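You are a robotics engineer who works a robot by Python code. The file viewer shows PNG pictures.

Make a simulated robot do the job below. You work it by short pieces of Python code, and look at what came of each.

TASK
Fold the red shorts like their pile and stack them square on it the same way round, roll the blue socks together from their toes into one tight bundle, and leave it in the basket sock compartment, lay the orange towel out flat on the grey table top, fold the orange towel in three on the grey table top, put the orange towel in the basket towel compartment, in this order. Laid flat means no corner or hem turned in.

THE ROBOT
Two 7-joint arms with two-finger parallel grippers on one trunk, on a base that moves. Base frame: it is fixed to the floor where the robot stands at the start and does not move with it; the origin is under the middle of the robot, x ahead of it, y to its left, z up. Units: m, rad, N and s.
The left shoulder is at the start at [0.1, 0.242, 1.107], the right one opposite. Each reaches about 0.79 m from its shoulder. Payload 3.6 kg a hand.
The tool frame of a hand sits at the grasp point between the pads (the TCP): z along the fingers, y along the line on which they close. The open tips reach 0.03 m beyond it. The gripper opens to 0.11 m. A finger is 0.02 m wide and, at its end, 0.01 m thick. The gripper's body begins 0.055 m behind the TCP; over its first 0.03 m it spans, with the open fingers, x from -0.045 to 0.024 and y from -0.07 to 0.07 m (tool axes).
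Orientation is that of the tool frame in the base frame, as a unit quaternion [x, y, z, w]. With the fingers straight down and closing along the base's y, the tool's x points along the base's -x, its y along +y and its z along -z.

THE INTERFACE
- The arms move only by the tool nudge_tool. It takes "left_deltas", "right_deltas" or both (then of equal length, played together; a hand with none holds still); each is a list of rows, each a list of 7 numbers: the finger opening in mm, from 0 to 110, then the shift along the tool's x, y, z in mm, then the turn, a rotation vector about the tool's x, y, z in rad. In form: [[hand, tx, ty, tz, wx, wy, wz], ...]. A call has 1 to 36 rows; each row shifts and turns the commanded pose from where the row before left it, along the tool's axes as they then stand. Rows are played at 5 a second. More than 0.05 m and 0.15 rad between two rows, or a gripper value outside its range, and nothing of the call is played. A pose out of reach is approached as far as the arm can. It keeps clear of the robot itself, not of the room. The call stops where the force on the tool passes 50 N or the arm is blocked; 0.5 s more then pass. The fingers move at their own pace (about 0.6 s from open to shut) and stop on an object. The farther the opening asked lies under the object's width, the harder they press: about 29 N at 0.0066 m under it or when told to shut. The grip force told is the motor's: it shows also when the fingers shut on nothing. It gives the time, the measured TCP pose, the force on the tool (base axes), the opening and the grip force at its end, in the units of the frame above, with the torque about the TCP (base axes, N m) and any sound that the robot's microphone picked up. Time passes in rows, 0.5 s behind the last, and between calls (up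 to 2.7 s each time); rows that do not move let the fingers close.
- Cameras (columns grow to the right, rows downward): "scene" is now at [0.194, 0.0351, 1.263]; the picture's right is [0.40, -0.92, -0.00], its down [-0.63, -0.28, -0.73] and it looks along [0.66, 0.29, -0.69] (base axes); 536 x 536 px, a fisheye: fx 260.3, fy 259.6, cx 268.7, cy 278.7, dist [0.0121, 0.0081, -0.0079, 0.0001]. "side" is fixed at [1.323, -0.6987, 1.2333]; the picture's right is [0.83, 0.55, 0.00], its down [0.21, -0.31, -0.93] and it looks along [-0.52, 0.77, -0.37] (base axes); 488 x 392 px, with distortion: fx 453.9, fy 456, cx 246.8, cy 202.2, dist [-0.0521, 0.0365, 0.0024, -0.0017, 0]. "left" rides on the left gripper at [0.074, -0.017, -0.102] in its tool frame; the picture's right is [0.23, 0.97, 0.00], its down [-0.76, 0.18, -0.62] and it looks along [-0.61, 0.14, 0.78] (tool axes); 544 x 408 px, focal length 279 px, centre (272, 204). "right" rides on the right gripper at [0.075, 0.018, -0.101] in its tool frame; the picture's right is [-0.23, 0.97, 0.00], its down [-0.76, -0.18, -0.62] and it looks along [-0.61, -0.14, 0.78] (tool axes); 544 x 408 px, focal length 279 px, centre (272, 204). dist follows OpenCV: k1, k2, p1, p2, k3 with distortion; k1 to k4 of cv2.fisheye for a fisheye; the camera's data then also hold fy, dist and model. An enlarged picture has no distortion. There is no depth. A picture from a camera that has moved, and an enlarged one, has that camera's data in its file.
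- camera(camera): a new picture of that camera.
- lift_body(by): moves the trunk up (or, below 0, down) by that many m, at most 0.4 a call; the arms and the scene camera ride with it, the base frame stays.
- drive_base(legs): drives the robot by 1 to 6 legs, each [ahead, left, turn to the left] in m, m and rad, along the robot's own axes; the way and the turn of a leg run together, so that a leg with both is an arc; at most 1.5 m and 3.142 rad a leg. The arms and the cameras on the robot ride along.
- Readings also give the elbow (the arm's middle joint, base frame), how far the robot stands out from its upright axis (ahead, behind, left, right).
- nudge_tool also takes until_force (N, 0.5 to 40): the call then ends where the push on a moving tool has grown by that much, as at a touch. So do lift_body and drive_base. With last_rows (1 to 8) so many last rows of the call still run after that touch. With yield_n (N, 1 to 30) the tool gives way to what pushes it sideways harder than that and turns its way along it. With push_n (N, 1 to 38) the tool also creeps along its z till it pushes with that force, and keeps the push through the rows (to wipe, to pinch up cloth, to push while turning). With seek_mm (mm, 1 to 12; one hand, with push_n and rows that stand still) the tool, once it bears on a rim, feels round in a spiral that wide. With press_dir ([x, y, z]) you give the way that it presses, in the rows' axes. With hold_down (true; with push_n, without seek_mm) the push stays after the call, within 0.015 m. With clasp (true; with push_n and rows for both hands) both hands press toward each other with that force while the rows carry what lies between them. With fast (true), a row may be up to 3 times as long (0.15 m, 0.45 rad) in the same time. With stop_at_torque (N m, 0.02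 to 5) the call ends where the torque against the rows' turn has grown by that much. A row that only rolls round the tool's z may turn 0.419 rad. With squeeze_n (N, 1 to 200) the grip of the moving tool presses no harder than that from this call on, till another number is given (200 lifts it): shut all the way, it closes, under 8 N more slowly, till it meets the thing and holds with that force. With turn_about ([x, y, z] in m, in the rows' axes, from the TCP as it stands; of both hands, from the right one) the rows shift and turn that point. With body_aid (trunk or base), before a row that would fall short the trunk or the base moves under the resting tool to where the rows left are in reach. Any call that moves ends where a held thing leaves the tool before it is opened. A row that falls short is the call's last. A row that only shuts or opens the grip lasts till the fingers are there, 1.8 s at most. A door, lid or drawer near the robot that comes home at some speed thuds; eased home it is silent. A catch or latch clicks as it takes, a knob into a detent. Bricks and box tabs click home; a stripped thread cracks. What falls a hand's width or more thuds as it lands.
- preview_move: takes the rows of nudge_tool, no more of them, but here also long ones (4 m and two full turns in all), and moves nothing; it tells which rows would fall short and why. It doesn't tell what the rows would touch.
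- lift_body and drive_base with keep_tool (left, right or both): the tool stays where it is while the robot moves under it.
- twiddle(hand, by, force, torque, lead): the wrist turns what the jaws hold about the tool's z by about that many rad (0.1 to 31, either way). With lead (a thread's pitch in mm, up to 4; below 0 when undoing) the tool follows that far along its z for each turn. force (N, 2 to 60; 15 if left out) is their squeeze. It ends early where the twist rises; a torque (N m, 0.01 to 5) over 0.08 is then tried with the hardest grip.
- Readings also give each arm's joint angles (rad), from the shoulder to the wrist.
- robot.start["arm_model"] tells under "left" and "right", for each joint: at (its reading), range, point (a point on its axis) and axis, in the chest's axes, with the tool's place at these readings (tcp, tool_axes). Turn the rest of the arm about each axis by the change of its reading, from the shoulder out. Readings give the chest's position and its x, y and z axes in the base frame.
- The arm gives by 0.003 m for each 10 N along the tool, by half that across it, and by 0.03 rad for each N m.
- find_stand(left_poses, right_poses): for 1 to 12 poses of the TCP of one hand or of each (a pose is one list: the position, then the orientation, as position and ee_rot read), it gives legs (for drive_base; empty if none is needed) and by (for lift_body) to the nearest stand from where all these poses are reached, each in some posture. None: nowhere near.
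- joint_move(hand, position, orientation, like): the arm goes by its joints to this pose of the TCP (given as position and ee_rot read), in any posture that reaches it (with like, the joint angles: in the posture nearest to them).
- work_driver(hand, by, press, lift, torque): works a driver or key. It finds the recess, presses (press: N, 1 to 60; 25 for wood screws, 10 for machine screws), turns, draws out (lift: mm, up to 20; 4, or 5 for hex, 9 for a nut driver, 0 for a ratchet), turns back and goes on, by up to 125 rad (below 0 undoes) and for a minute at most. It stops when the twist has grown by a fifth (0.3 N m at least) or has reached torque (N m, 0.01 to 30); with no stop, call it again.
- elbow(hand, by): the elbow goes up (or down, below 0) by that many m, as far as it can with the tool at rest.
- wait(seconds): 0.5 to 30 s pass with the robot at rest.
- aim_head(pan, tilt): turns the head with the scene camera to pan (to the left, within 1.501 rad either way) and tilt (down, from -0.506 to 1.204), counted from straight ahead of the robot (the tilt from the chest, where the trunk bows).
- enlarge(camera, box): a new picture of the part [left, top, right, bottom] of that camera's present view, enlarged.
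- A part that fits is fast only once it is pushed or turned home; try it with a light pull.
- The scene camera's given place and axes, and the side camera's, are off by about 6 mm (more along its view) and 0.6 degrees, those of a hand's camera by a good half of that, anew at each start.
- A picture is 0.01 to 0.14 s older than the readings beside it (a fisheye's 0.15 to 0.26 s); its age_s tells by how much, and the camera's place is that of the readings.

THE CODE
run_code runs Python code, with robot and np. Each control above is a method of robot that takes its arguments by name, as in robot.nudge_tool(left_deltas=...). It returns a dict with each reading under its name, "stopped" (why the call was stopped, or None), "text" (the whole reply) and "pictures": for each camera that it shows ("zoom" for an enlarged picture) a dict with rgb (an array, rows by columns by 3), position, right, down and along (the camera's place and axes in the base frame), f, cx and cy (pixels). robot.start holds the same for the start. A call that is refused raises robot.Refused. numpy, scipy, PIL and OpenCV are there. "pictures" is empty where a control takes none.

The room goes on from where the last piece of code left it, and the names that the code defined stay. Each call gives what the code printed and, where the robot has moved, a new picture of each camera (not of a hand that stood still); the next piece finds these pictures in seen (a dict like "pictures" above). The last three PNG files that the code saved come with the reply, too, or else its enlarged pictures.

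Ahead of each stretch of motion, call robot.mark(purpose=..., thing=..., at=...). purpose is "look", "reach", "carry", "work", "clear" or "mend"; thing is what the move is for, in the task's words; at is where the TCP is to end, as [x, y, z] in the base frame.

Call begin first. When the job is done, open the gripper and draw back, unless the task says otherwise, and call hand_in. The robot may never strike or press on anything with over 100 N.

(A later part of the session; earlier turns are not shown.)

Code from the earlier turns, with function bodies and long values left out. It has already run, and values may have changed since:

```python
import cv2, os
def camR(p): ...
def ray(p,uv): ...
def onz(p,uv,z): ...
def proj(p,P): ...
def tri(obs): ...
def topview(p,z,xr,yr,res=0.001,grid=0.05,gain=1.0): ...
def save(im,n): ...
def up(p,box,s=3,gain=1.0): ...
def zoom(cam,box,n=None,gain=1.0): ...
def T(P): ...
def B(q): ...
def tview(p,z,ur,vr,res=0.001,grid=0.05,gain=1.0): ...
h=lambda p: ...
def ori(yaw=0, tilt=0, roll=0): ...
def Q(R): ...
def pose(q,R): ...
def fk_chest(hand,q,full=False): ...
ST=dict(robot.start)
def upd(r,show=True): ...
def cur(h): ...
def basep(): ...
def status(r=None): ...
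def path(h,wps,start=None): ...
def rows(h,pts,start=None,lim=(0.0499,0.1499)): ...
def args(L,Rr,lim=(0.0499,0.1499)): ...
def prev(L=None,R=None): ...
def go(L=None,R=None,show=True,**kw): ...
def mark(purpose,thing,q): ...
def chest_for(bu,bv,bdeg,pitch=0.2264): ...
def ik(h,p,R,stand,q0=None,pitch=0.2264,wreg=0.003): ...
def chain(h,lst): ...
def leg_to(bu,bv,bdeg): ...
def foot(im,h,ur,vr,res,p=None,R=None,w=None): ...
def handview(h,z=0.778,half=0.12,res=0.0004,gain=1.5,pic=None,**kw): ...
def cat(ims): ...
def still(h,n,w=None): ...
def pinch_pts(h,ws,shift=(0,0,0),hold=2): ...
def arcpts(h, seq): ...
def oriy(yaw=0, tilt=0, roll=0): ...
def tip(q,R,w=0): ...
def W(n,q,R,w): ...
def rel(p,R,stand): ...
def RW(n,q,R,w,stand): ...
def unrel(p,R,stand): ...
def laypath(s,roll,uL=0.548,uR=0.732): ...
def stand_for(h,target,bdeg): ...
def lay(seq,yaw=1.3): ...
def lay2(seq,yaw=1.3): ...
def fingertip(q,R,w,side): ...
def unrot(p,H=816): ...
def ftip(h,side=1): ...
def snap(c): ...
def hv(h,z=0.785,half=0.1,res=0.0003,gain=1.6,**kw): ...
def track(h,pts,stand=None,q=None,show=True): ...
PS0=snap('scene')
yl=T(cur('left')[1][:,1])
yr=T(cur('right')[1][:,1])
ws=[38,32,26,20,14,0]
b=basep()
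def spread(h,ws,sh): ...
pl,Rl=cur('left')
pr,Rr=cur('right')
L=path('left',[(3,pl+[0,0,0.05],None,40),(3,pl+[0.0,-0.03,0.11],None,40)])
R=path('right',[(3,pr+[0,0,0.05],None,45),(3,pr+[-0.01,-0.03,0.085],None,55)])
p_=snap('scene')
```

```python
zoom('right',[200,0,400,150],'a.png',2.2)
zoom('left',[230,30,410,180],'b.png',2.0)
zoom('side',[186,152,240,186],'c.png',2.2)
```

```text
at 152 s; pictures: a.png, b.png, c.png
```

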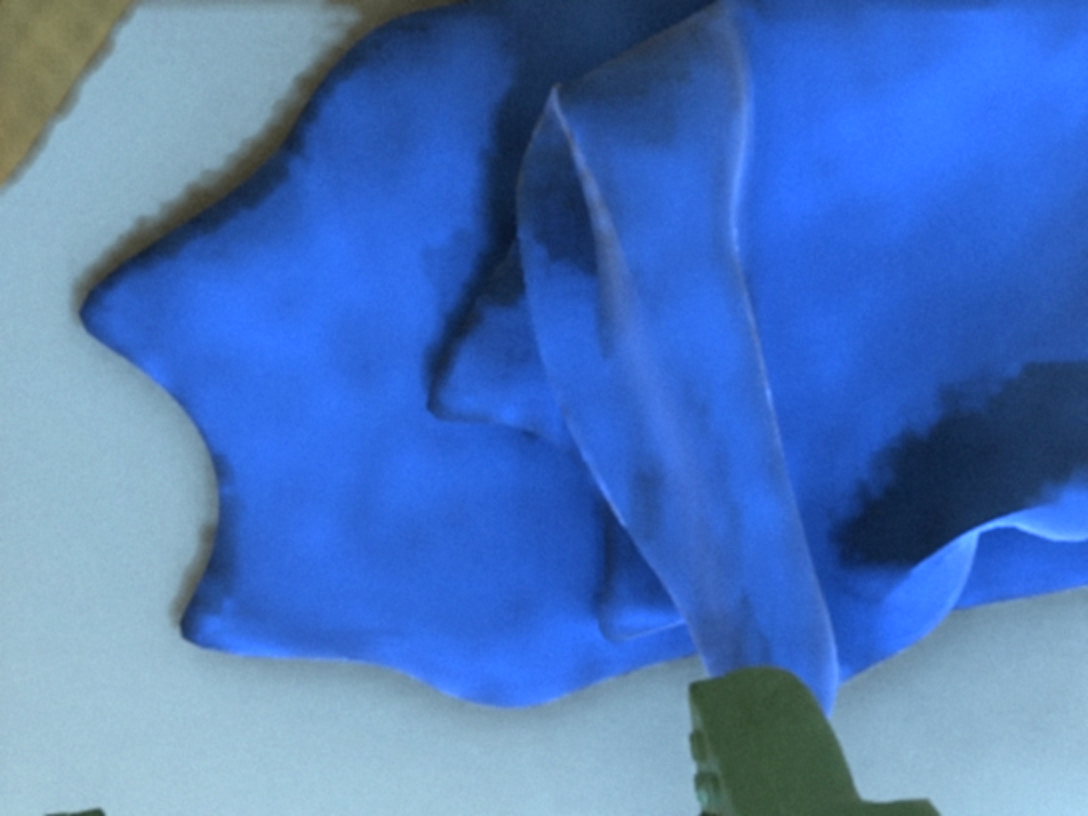

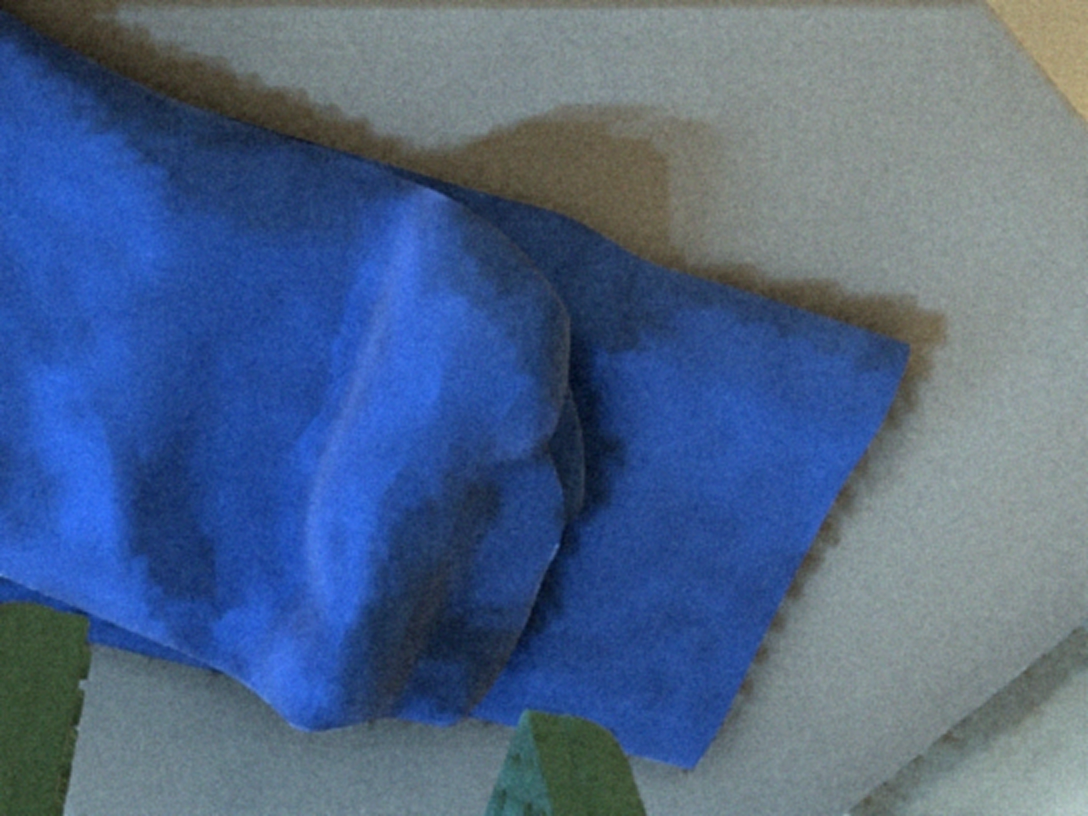

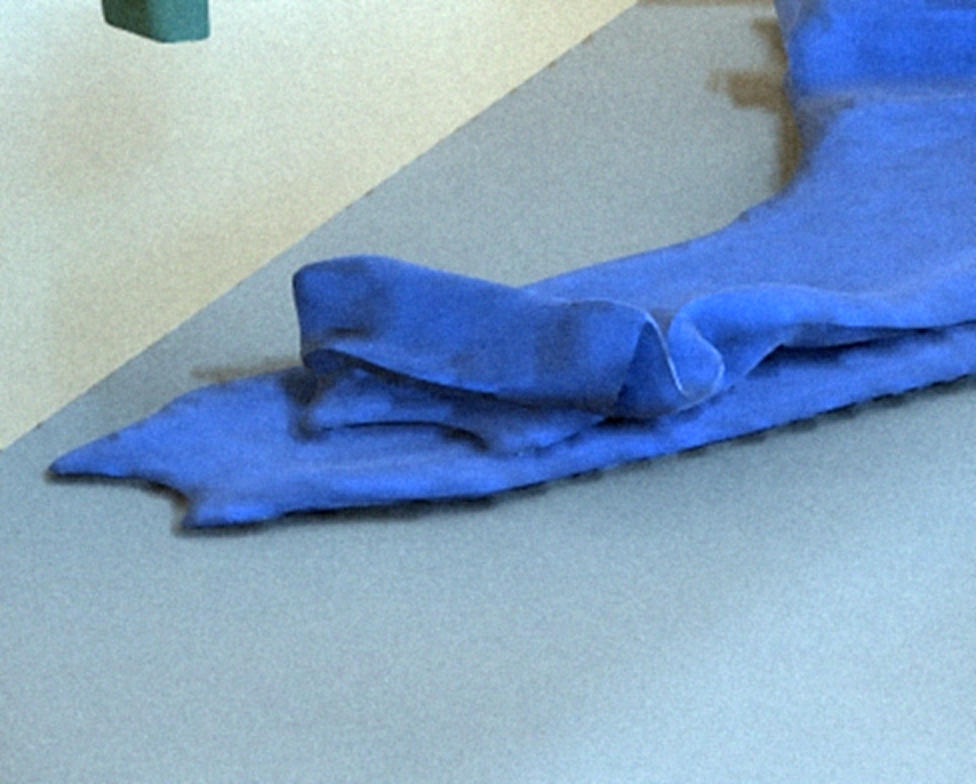

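```python
def rockpose(c,yaw,roll,d=0.018):
    R_=oriy(yaw,0,roll); return np.array(c,float)-d*T(R_[:,2]),R_
for s,c in [((0.15,0.05,0),(0.62,-0.08,0.80)),((0.15,0.05,10),(0.62,-0.05,0.80)),((0.12,0.08,0),(0.60,-0.12,0.80)),((0.18,0.0,0),(0.64,-0.05,0.80))]:
    q=np.array(ST['right_joint angles']); print(s,c)
    for roll in [0,0,-20,-40,-60,-40,0,30,60,30,0,-30,-60]:
        p,R_=rockpose(c,0,roll); o=track('right',[(p,R_,0)],s,q)[0]; q=o[0]
        if abs(roll) in(0,60): print('  ',roll,q.round(2),'err %.3f %.2f'%(o[1],o[2]),'elbow',o[3].round(2))
```

```text
(0.15, 0.05, 0) (0.62, -0.08, 0.8)
   0 [ 1.87  0.56 -1.99  1.9  -2.04  1.41 -2.2 ] err 0.000 0.00 elbow [ 0.53 -0.33  1.12]
   0 [ 1.87  0.56 -1.99  1.9  -2.04  1.41 -2.2 ] err 0.000 0.00 elbow [ 0.53 -0.33  1.12]
   -60 [ 1.91 -0.3  -2.51  1.31 -2.02  2.14 -2.47] err 0.000 0.00 elbow [ 0.55 -0.08  1.12]
   0 [ 1.87  0.56 -1.98  1.9  -2.04  1.42 -2.2 ] err 0.000 0.00 elbow [ 0.53 -0.33  1.11]
   60 [ 0.79  0.91 -0.89  1.84 -1.57  1.07 -2.97] err 0.006 0.06 elbow [ 0.38 -0.42  0.94]
   0 [ 1.47  0.61 -1.5   1.9  -2.46  1.88 -2.46] err 0.000 0.00 elbow [ 0.51 -0.35  1.02]
   -60 [ 1.78 -0.16 -2.28  1.31 -2.51  2.5  -2.68] err 0.000 0.00 elbow [ 0.56 -0.12  1.08]
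(0.15, 0.05, 10) (0.62, -0.05, 0.8)
   0 [ 1.89  0.73 -2.02  2.05 -2.1   1.41 -2.05] err 0.000 0.00 elbow [ 0.57 -0.31  1.12]
   0 [ 1.89  0.73 -2.02  2.05 -2.1   1.41 -2.05] err 0.000 0.00 elbow [ 0.57 -0.31  1.12]
   -60 [ 1.92 -0.13 -2.48  1.45 -2.01  2.15 -2.34] err 0.000 0.00 elbow [ 0.59 -0.06  1.12]
   0 [ 1.89  0.73 -2.02  2.05 -2.1   1.41 -2.05] err 0.000 0.00 elbow [ 0.57 -0.31  1.12]
   60 [ 0.43  1.02 -0.55  1.96 -1.57  1.03 -2.97] err 0.002 0.02 elbow [ 0.4  -0.41  0.94]
   0 [ 1.27  0.77 -1.27  2.05 -2.63  2.05 -2.45] err 0.000 0.00 elbow [ 0.54 -0.33  0.99]
   -60 [ 1.73  0.04 -2.18  1.45 -2.66  2.67 -2.66] err 0.000 0.00 elbow [ 0.6  -0.11  1.07]
(0.12, 0.08, 0) (0.6, -0.12, 0.8)
   0 [ 1.9   0.74 -2.03  1.92 -2.03  1.4  -2.37] err 0.000 0.00 elbow [ 0.47 -0.35  1.12]
   0 [ 1.9   0.74 -2.03  1.92 -2.03  1.4  -2.37] err 0.000 0.00 elbow [ 0.47 -0.35  1.12]
   -60 [ 1.94 -0.11 -2.51  1.48 -2.13  2.08 -2.42] err 0.000 0.00 elbow [ 0.53 -0.11  1.13]
   0 [ 1.91  0.74 -2.05  1.92 -2.02  1.38 -2.36] err 0.000 0.00 elbow [ 0.47 -0.35  1.12]
   60 [ 0.73  1.03 -0.77  1.84 -1.57  1.13 -2.97] err 0.017 0.18 elbow [ 0.33 -0.42  0.96]
   0 [ 1.39  0.79 -1.38  1.92 -2.49  1.91 -2.66] err 0.000 0.00 elbow [ 0.44 -0.36  1.02]
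   -60 [ 1.77  0.07 -2.23  1.48 -2.7   2.54 -2.72] err 0.000 0.00 elbow [ 0.54 -0.16  1.08]
(0.18, 0.0, 0) (0.64, -0.05, 0.8)
   0 [ 1.84  0.33 -1.93  1.81 -2.04  1.45 -2.07] err 0.000 0.00 elbow [ 0.59 -0.32  1.11]
   0 [ 1.84  0.33 -1.93  1.81 -2.04  1.45 -2.07] err 0.000 0.00 elbow [ 0.59 -0.32  1.11]
   -60 [ 1.67 -0.37 -2.21  1.02 -2.75  2.76 -2.97] err 0.001 0.00 elbow [ 0.56 -0.11  1.05]
   0 [ 1.28  0.35 -1.28  1.81 -2.8   2.2  -2.58] err 0.000 0.00 elbow [ 0.55 -0.32  0.96]
   60 [ 0.57  0.52 -0.55  1.84 -2.06  1.42 -2.97] err 0.000 0.00 elbow [ 0.4  -0.38  0.85]
   0 [ 1.31  0.35 -1.31  1.81 -2.76  2.17 -2.54] err 0.000 0.00 elbow [ 0.55 -0.32  0.97]
   -60 [ 1.67 -0.37 -2.21  1.02 -2.75  2.76 -2.97] err 0.001 0.00 elbow [ 0.56 -0.11  1.05]
at 152 s; pictures: none, as the robot has not moved
```

```python
b=basep()
def robo(a,l,z):
    b=basep(); t=np.radians(b[2]); return np.array([b[0]+a*np.cos(t)-l*np.sin(t),b[1]+a*np.sin(t)+l*np.cos(t),z])
R=path('right',[(5,robo(0.46,-0.12,0.96),ori(-15),55),(7,robo(0.42,-0.30,1.0),ori(5),55)])
L=path('left',[(2,cur('left')[0]+[0,-0.01,0.0],ori(22),45),W(6,(0.52,0.36,0.89),ori(-18),75),W(4,(0.505,0.295,0.845),ori(-30),85)])
t=prev(L,R)
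if 'short' not in t:
    mark('reach','blue socks',(0.505,0.295,0.815)); r=go(L,R)
    save(cat([hv('left',0.787,half=0.11,res=0.0003,gain=2.0)]),'a.png')
```

```text
PREVIEW: every row is in reach
  > left joints allow a turn about the tool's z of: [4.538, -2.618]
  > right joints allow a turn about the tool's z of: [6.109, -0.524]
left p [0.5047 0.2944 0.8762] z [-0.  0. -1.] y [ 0.5   0.87 -0.  ] w 0.0852 gf 0.0 F [ 0.  -0.3 -0.3] q [ 1.58  0.41 -1.44  1.76  2.06 -2.03  1.09] elb [0.31 0.51 1.05]
right p [ 0.5852 -0.0701  1.0001] z [ 0.    0.01 -1.  ] y [-0.09  1.    0.01] w 0.0552 gf 0.1 F [0.2 0.1 0.1] q [ 2.31  1.17 -1.89  2.15 -1.95  1.95 -2.52] elb [ 0.49 -0.34  1.17]
t 154.7 base [ 0.0814  0.0476 22.2469] chest [0.1535 0.0776 1.1133]
at 155 s; pictures: scene, right, left, side, a.png
```

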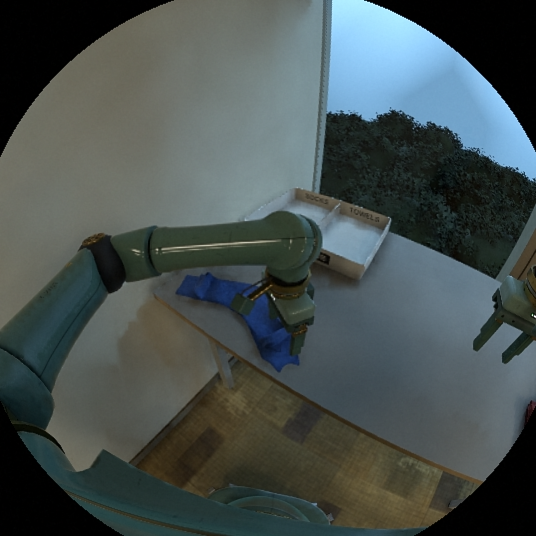

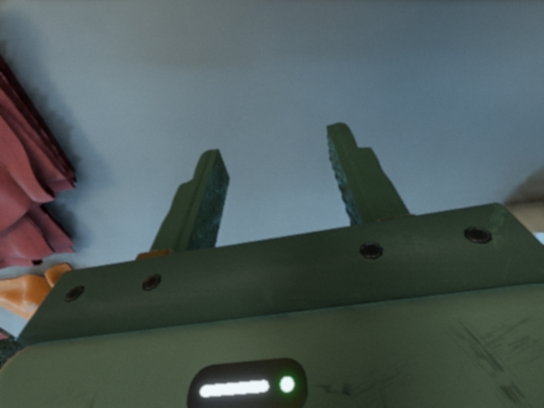

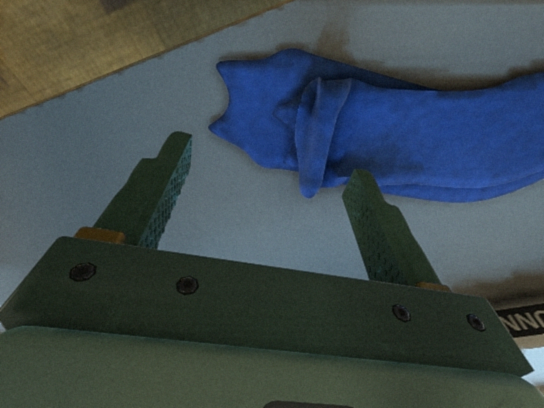

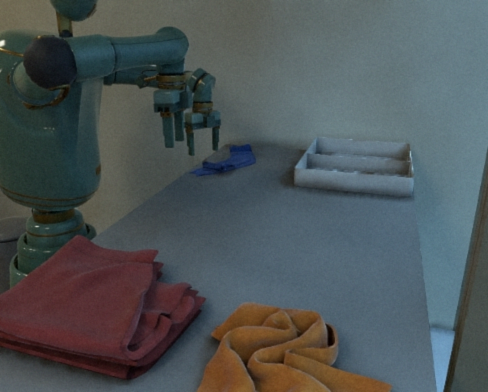

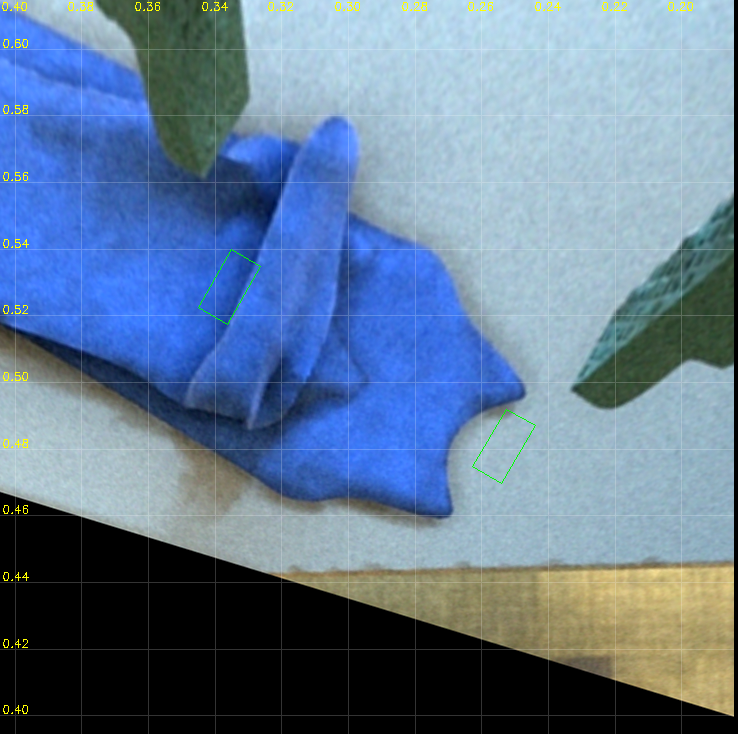

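```python
Rl=oriy(-29,0,2.5)
L=path('left',[W(4,(0.515,0.3085,0.788),Rl,77)])
r=go(L,show=False)
r=go(still('left',5),push_n=8)
y=T(Rl[:,1]); y[2]=0
mark('work','blue socks',(0.53,0.336,0.815))
r=go(pinch_pts('left',[70,63,56,49,42,35,28,21,14,0],0.028*y),push_n=8)
zoom('left',[170,30,380,190],'a.png',2.0)
zoom('side',[186,140,250,186],'c.png',2.2)
```

```text
> left joints allow a turn about the tool's z of: [4.189, -2.094]
left p [0.5145 0.3071 0.8109] z [ 0.02  0.03 -1.  ] y [0.48 0.87 0.04] w 0.0770 gf 0.0 F [ 0.3 -0.3  7.6] q [ 1.44  0.4  -1.45  1.68  1.83 -1.94  0.99] elb [0.3  0.5  1.01]
right p [ 0.5846 -0.0702  1.0003] z [ 0.  0. -1.] y [-0.09  1.    0.  ] w 0.0552 gf 0.1 F [ 0.5 -0.1  0.2] q [ 2.31  1.17 -1.89  2.15 -1.95  1.95 -2.52] elb [ 0.49 -0.34  1.17]
t 157.0 base [ 0.0814  0.0476 22.2469] chest [0.1529 0.0773 1.1135]
  > left joints allow a turn about the tool's z of: [4.014, -2.094]
left p [0.528  0.3303 0.8113] z [ 0.02  0.03 -1.  ] y [0.49 0.87 0.04] w 0.0082 gf 16.7 F [-1.5 -1.8  7.5] q [ 1.44  0.42 -1.43  1.62  1.83 -1.93  0.9 ] elb [0.3  0.51 1.01]
right p [ 0.5844 -0.0705  1.0005] z [ 0.  0. -1.] y [-0.09  1.    0.  ] w 0.0552 gf 0.0 F [0.  0.  0.1] q [ 2.31  1.17 -1.89  2.15 -1.95  1.95 -2.52] elb [ 0.49 -0.34  1.17]
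t 159.6 base [ 0.0814  0.0476 22.2469] chest [0.1529 0.0767 1.1132]
at 160 s; pictures: scene, left, side, a.png, c.png
```

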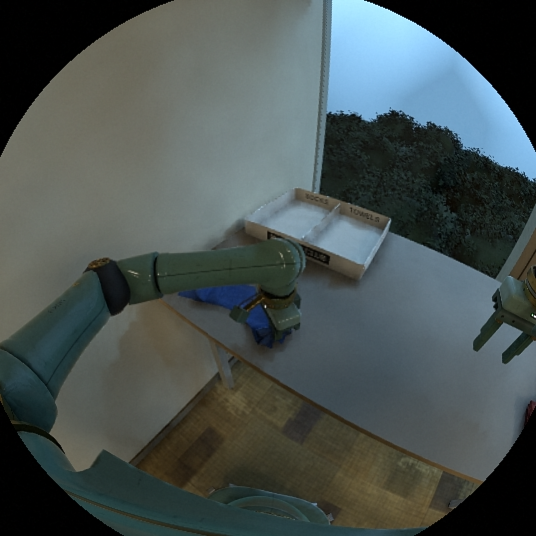

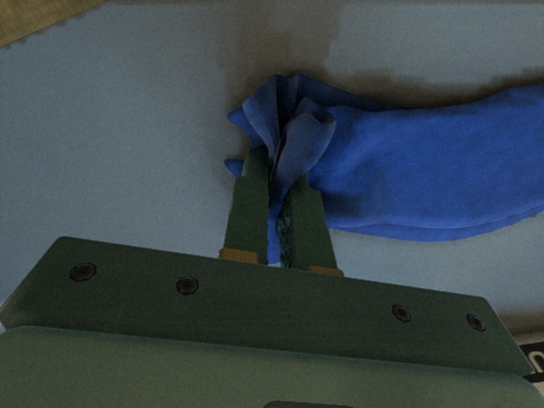

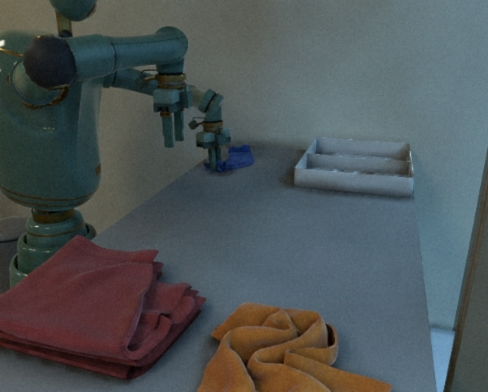

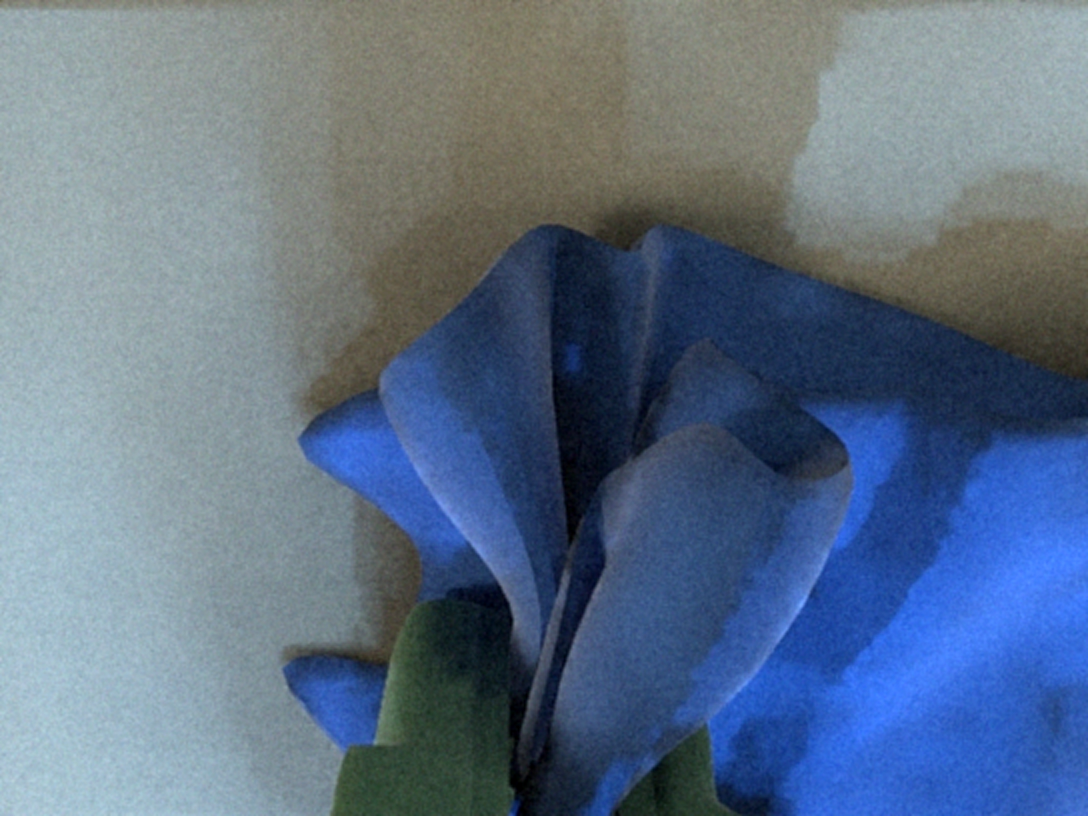

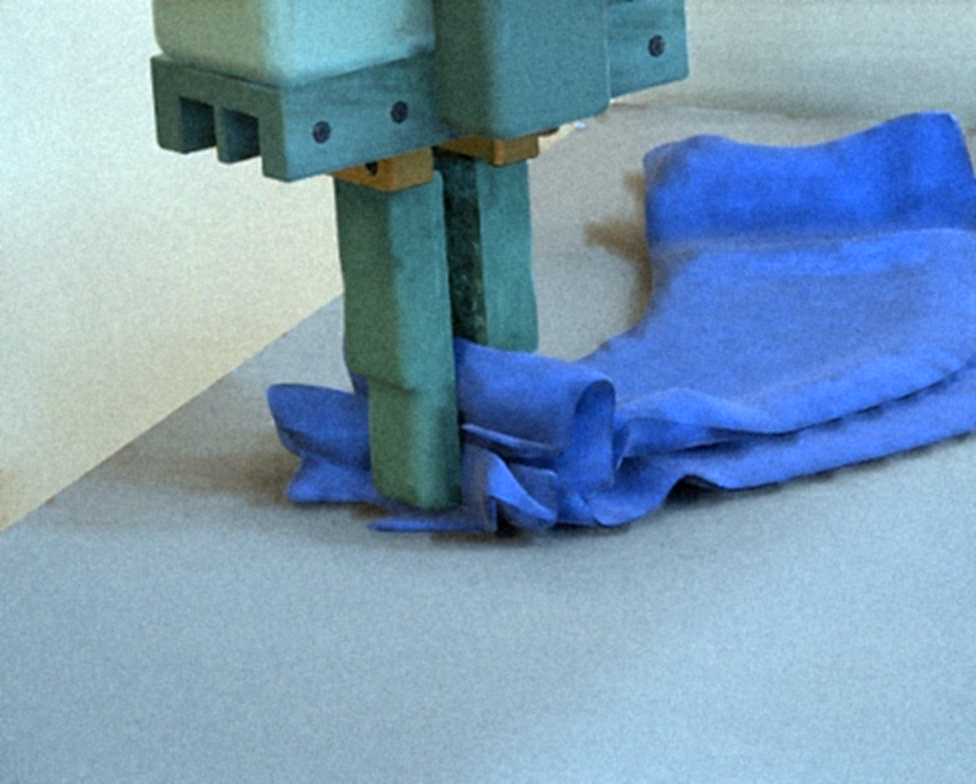

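```python
mark('carry','blue socks',(0.65,0.03,0.83))
L=path('left',[W(5,(0.548,0.295,0.80),oriy(-20,0,8),0)])
r=go(L,show=False)
s=stand_for('left',(0.65,0.03),22.2); print(s)
r=upd(robot.drive_base(legs=[leg_to(*s)]))
p_=snap('scene'); save(tview(p_,0.787,(0.42,0.84),(-0.1,0.5),res=0.0006,gain=1.8),'c.png')
zoom('side',[170,140,300,235],'b.png',2.0)
```

```text
(np.float64(0.18428374311474555), np.float64(-0.2138855224747618), 22.2)
left p [0.6513 0.0282 0.8279] z [ 0.05  0.13 -0.99] y [0.34 0.93 0.14] w 0.0079 gf 16.5 F [-0.2 -0.  -0.1] q [ 1.52  0.27 -1.51  1.56  1.85 -1.99  1.19] elb [0.44 0.21 1.03]
right p [ 0.6872 -0.3347  1.0007] z [ 0.  0. -1.] y [-0.08  1.    0.  ] w 0.0552 gf 0.1 F [ 0.2 -0.1  0.1] q [ 2.31  1.17 -1.89  2.15 -1.95  1.95 -2.52] elb [ 0.59 -0.61  1.17]
t 163.4 base [ 0.1791 -0.2183 22.1323] chest [ 0.2569 -0.1853  1.1131]
at 163 s; pictures: scene, right, left, side, c.png, b.png
```

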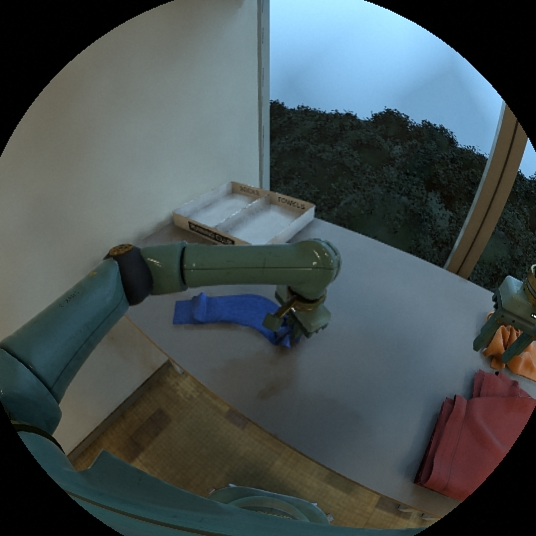

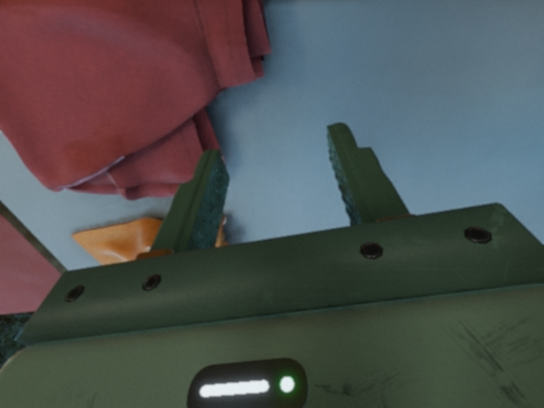

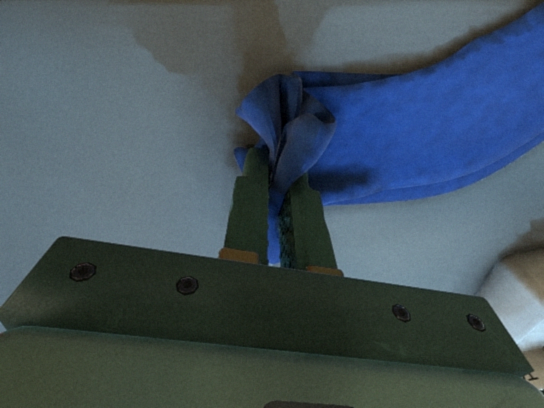

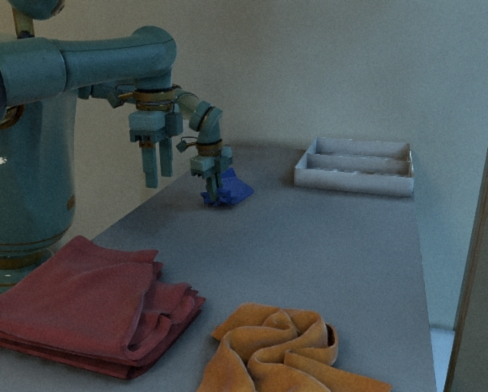

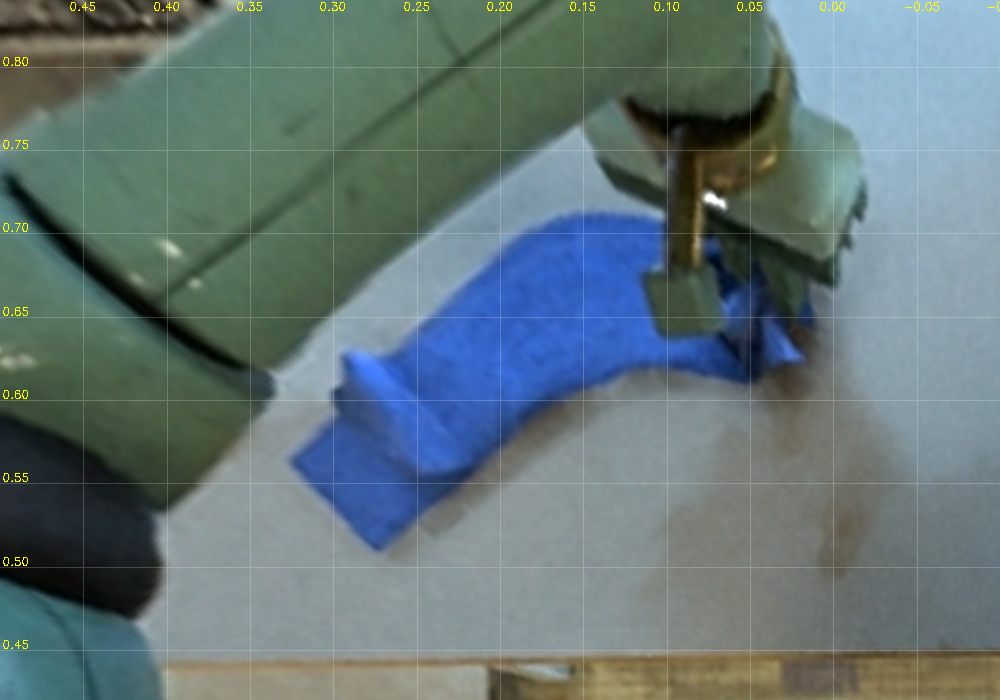

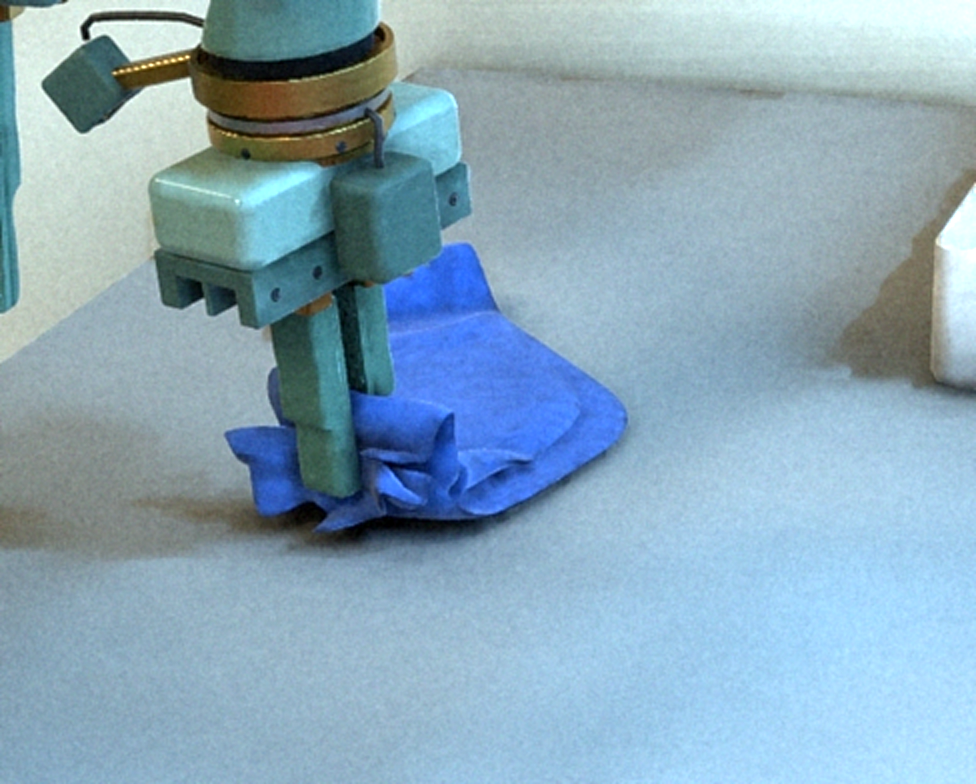

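```python
def ctr(n,c,yaw,roll,w,d=0.03):
    R_=oriy(yaw,0,roll); return (n,np.array(c,float)-d*T(R_[:,2]),R_,w)
L=path('left',[ctr(4,(0.652,0.028,0.803),-14,-18,0),ctr(6,(0.652,0.028,0.803),-10,-56,0)])
t=prev(L)
if 'short' not in t:
    mark('work','blue socks',L[-1][0]); r=go(L)
    zoom('left',[170,30,400,202],'a.png',2.0)
    zoom('side',[175,160,270,230],'b.png',2.2)
    zoom('scene',[170,265,330,375],'c.png',2.2)
```

```text
PREVIEW: every row is in reach
  > left joints allow a turn about the tool's z of: [4.189, -2.618]
left p [0.6562 0.0523 0.8195] z [-0.14 -0.82 -0.56] y [ 0.1   0.55 -0.83] w 0.0074 gf 15.1 F [ 0.1 -0.  -0.2] q [ 1.23  0.36 -1.07  1.    2.57 -1.9   0.53] elb [0.4  0.22 0.96]
right p [ 0.6876 -0.3348  1.0003] z [ 0.  0. -1.] y [-0.08  1.    0.  ] w 0.0552 gf 0.0 F [ 0.2 -0.1  0.2] q [ 2.31  1.17 -1.89  2.15 -1.95  1.95 -2.52] elb [ 0.59 -0.61  1.17]
t 165.7 base [ 0.1789 -0.218  22.1323] chest [ 0.2573 -0.1853  1.113 ]
at 166 s; pictures: scene, left, side, a.png, b.png, c.png
```

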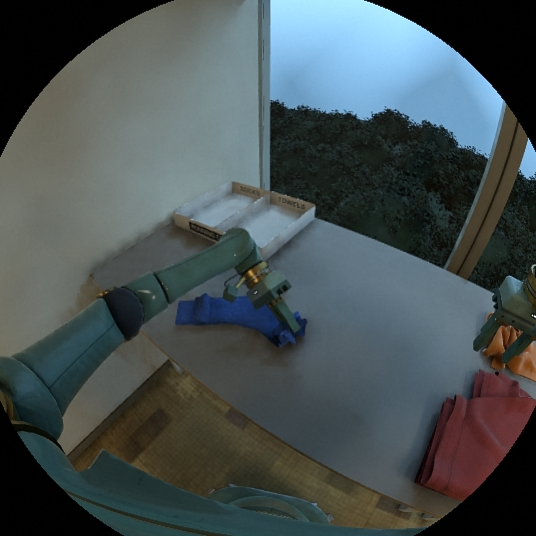

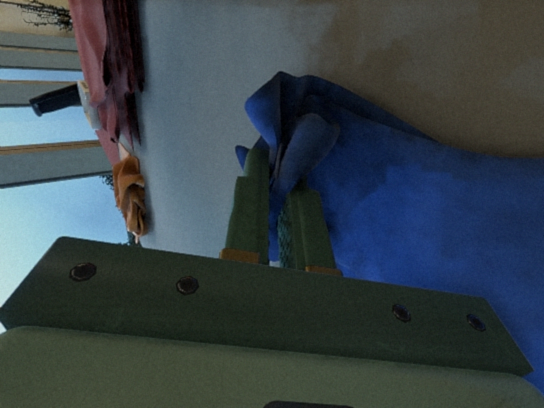

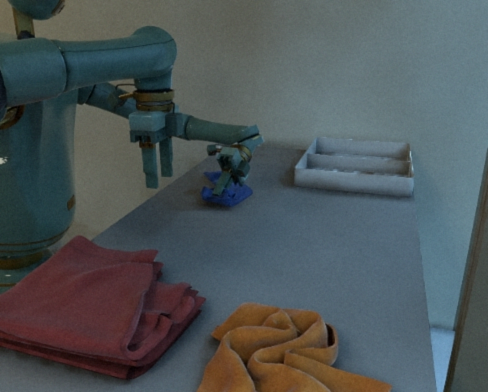

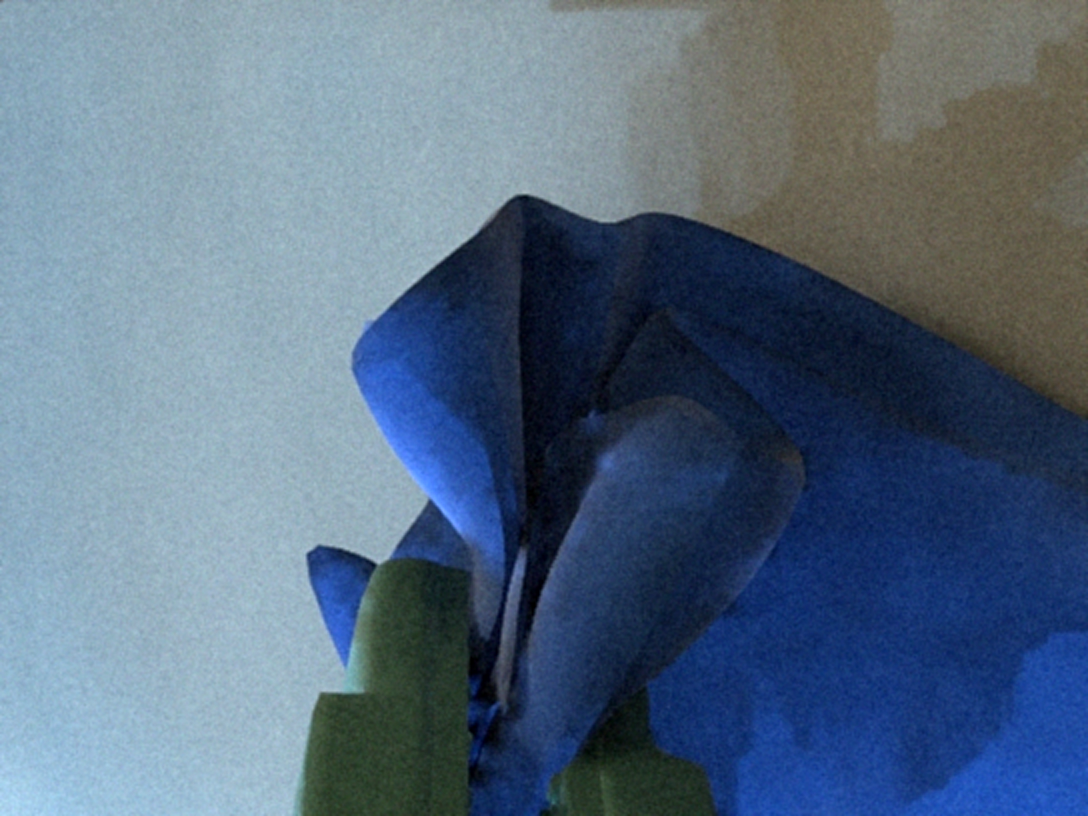

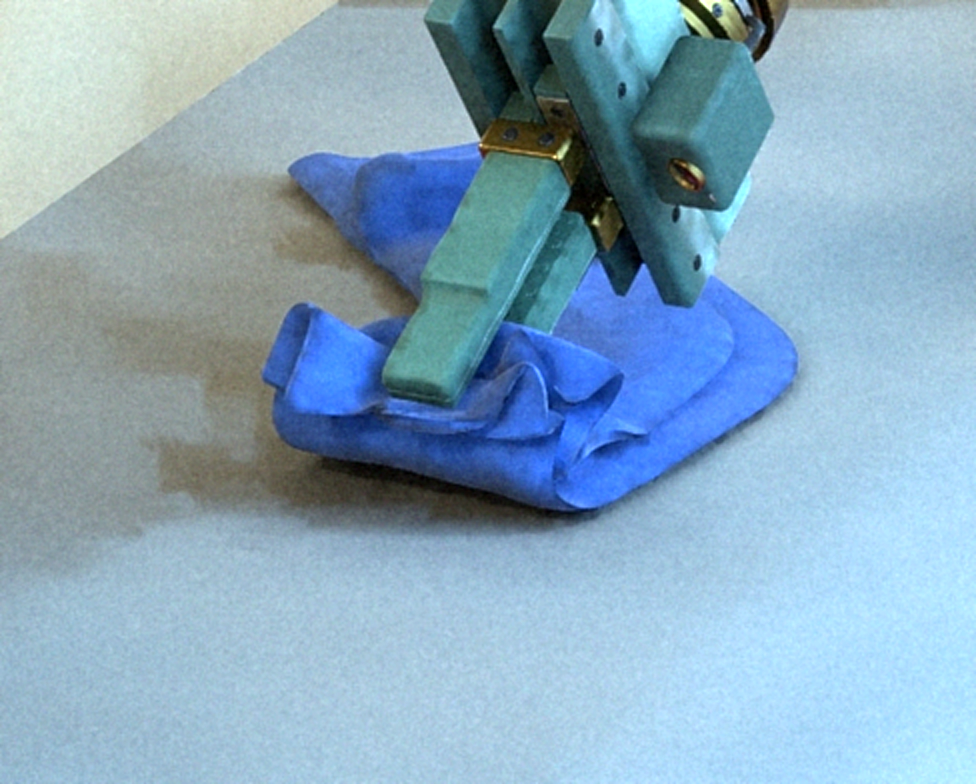

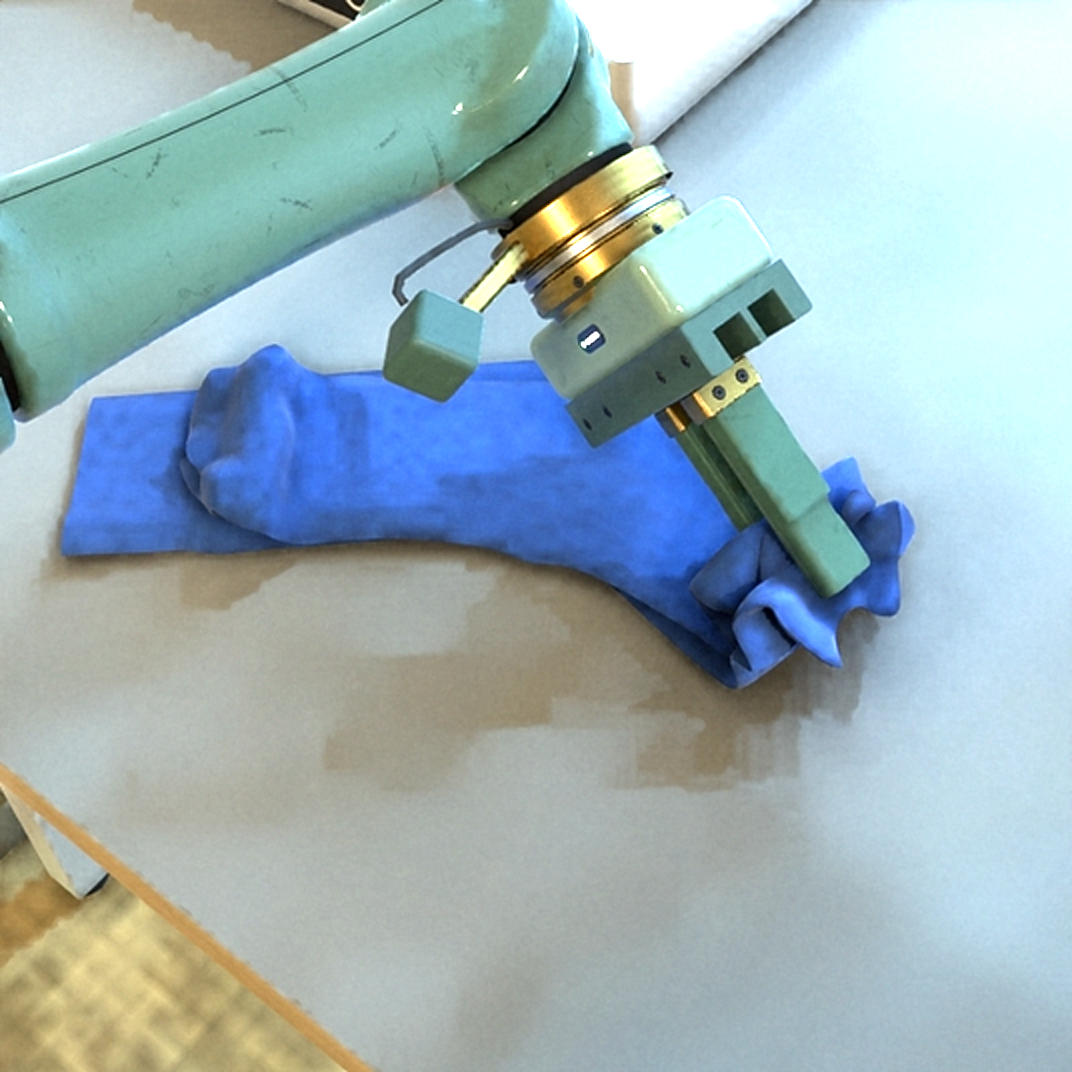

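```python
def dirv(yaw): return np.array([-np.sin(np.radians(yaw)),np.cos(np.radians(yaw)),0])
def vcam(target,eye,up=(0,0,1),f=1500,n=700):
    return None
def looks(c,gain=2.2,half=0.085):
    """enlarged views about the point c (table axes) from scene and side"""
    out=[]
    for cam in('scene','side'):
        p=snap(cam); uv=proj(p,B(np.array(c)))[0]; d=np.linalg.norm(B(np.array(c))-p['position']); r_=half/d*p['f']*(1.15 if cam=='scene' else 1)
        H,W_=p['rgb'].shape[:2]
        z=robot.enlarge(camera=cam,box=[int(max(0,uv[0]-r_)),int(max(0,uv[1]-r_*0.8)),int(min(W_,uv[0]+r_)),int(min(H,uv[1]+r_*0.8))])['pictures']['zoom']
        ZZ[cam]=z; out.append(np.clip(cv2.resize(z['rgb'],None,fx=1.4,fy=1.4,interpolation=cv2.INTER_CUBIC)*gain,0,255).astype(np.uint8))
    return cat(out)
ZZ={}
c0=np.array([0.652,0.028,0.803]); t_=dirv(-10)
L=path('left',[ctr(2,c0+0.014*t_,-10,-56,0),ctr(2,c0+0.016*t_+[0,0,0.002],-10,-56,22),ctr(3,c0+0.06*t_+[0,0,0.012],-10,-52,26),ctr(6,c0+0.045*t_+[0,0,0.065],-10,-10,60)])
r=go(L)
save(looks((0.655,0.05,0.80)),'a.png')
save(cat([hv('left',0.80,half=0.11,res=0.0003,gain=2.2)]),'b.png')
```

```text
> left joints allow a turn about the tool's z of: [4.538, -2.618]
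left p [0.6617 0.0779 0.8979] z [-0.03 -0.17 -0.99] y [ 0.16  0.97 -0.17] w 0.0598 gf 0.0 F [-0.3 -0.3 -0.3] q [ 1.6   0.42 -1.35  1.45  2.18 -1.98  1.1 ] elb [0.42 0.25 1.06]
right p [ 0.6876 -0.3348  1.0002] z [ 0.  0. -1.] y [-0.08  1.    0.  ] w 0.0552 gf 0.0 F [ 0.2  0.  -0.2] q [ 2.31  1.17 -1.89  2.15 -1.95  1.95 -2.52] elb [ 0.59 -0.61  1.17]
t 168.8 base [ 0.1789 -0.218  22.1323] chest [ 0.2573 -0.1853  1.1131]
at 169 s; pictures: scene, left, side, a.png, b.png
```

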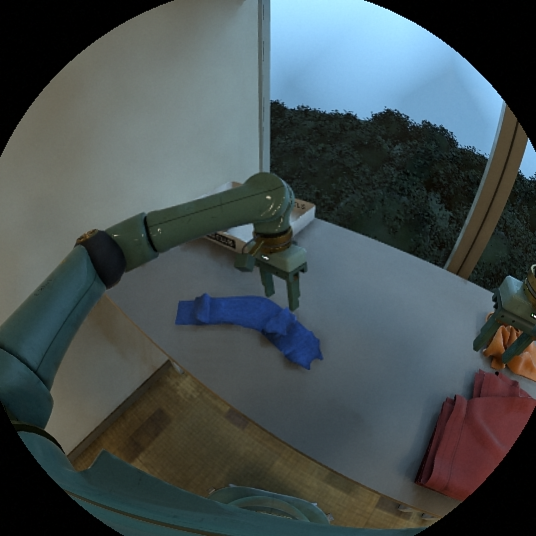

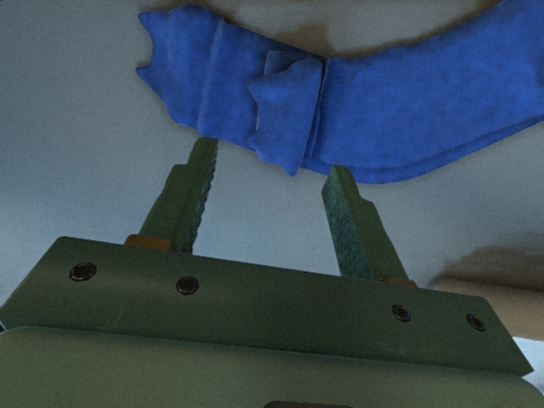

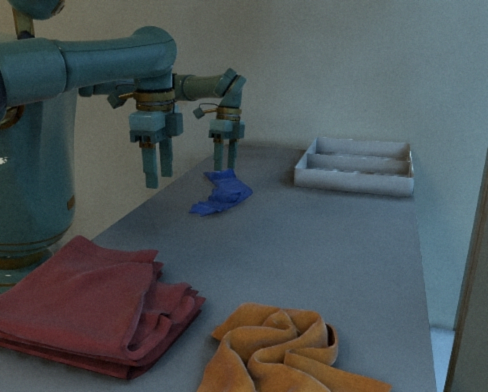

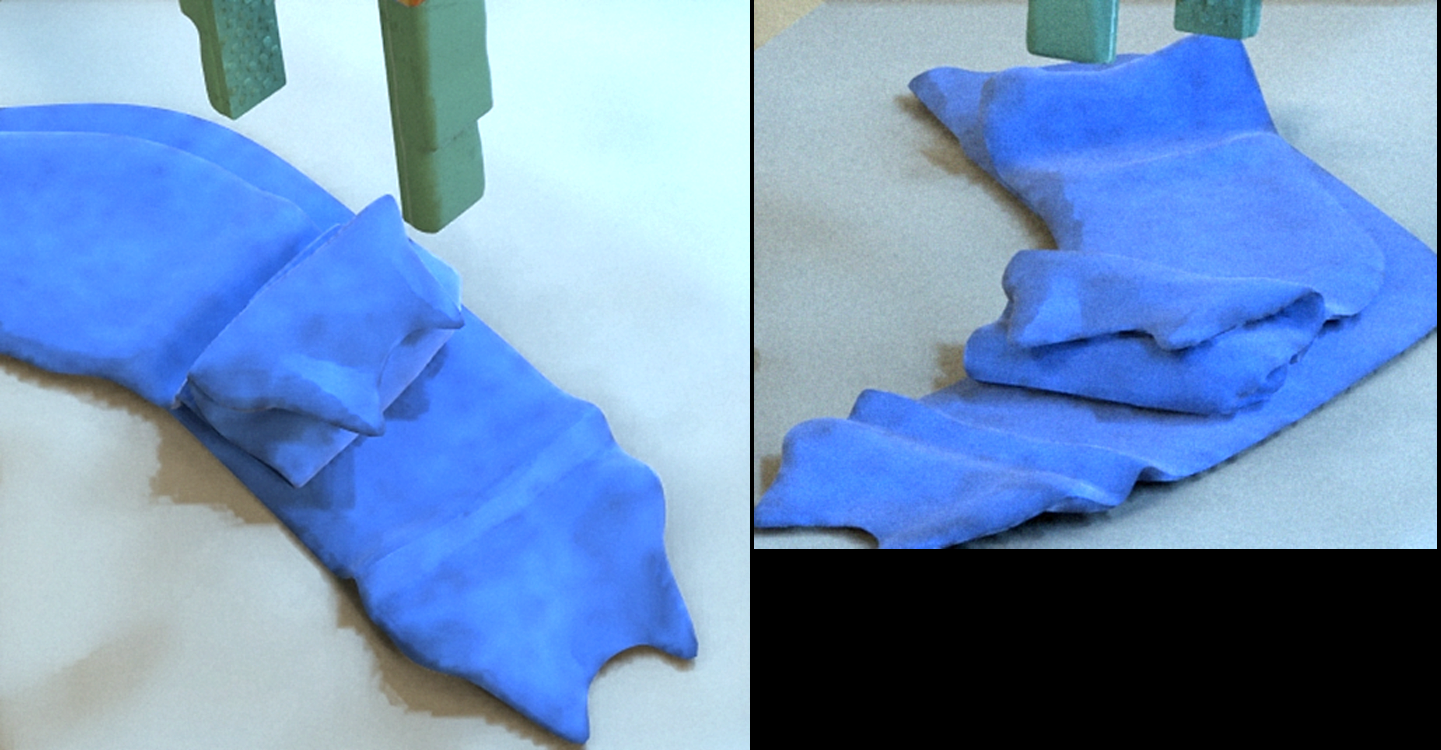

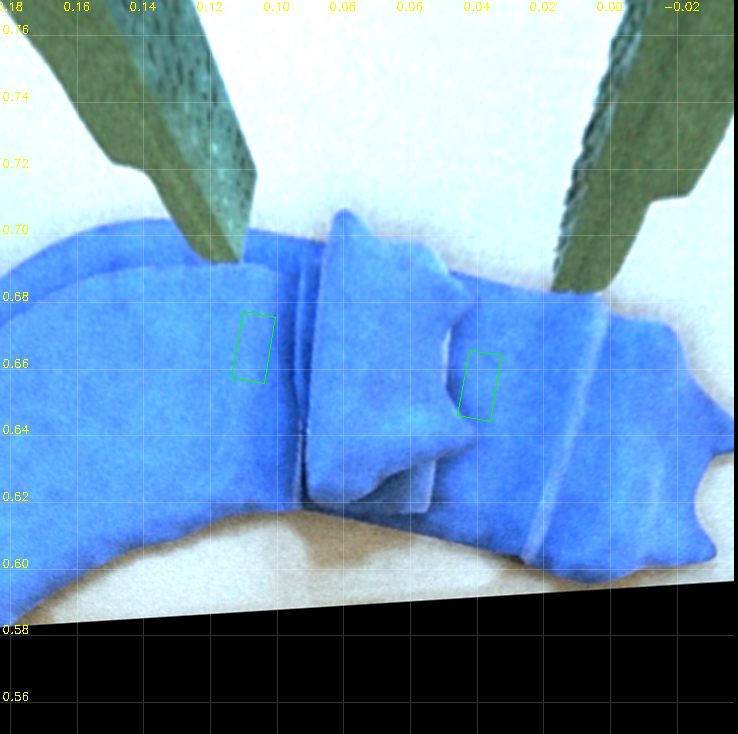

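```python
k=lambda p:(np.array(p)+0.5)/1.4-0.5
for n,a,b in [('near spike',(383,433),(1013-754,346)),('mid spike',(464,323),(1175-754,349)),('far front',(390,194),(1322-754,295)),('low fold near',(297,487),(968-754,378)),('bottom spike',(587,743),(752-754,526))]:
    X,e=tri([(ZZ['scene'],k(a)),(ZZ['side'],k(b))]); print(n,T(X),e)
pl=snap('left')
for n,a,b in [('near spike',(383,433),(249,85)),('mid spike',(464,323),(250,143)),('far front',(390,194),(294,175)),('bottom spike',(587,743),(139,14)),('bottom mid spike',(697,655),(137,69))]:
    X,e=tri([(ZZ['scene'],k(a)),(pl,b)]); print(n,T(X),e)
save(cat([hv('left',0.783,half=0.16,res=0.0004,gain=1.6)]),'b.png')
```

```text
near spike [0.641  0.0367 0.789 ] [0.0049, 0.0049]
mid spike [0.6829 0.0377 0.7924] [0.0044, 0.0044]
far front [0.7078 0.0785 0.7951] [0.0045, 0.0045]
low fold near [0.6227 0.0513 0.7728] [0.005, 0.005]
bottom spike [ 0.6069 -0.0468  0.7696] [0.005, 0.005]
near spike [0.6432 0.0399 0.7913] [0.0014, 0.0014]
mid spike [0.6885 0.0416 0.7901] [0.0006, 0.0006]
far front [0.7099 0.0812 0.7968] [0.0013, 0.0013]
bottom spike [ 0.6062 -0.0445  0.7781] [0.0012, 0.0012]
bottom mid spike [ 0.6435 -0.0554  0.7771] [0.0009, 0.0009]
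at 169 s; pictures: b.png
```

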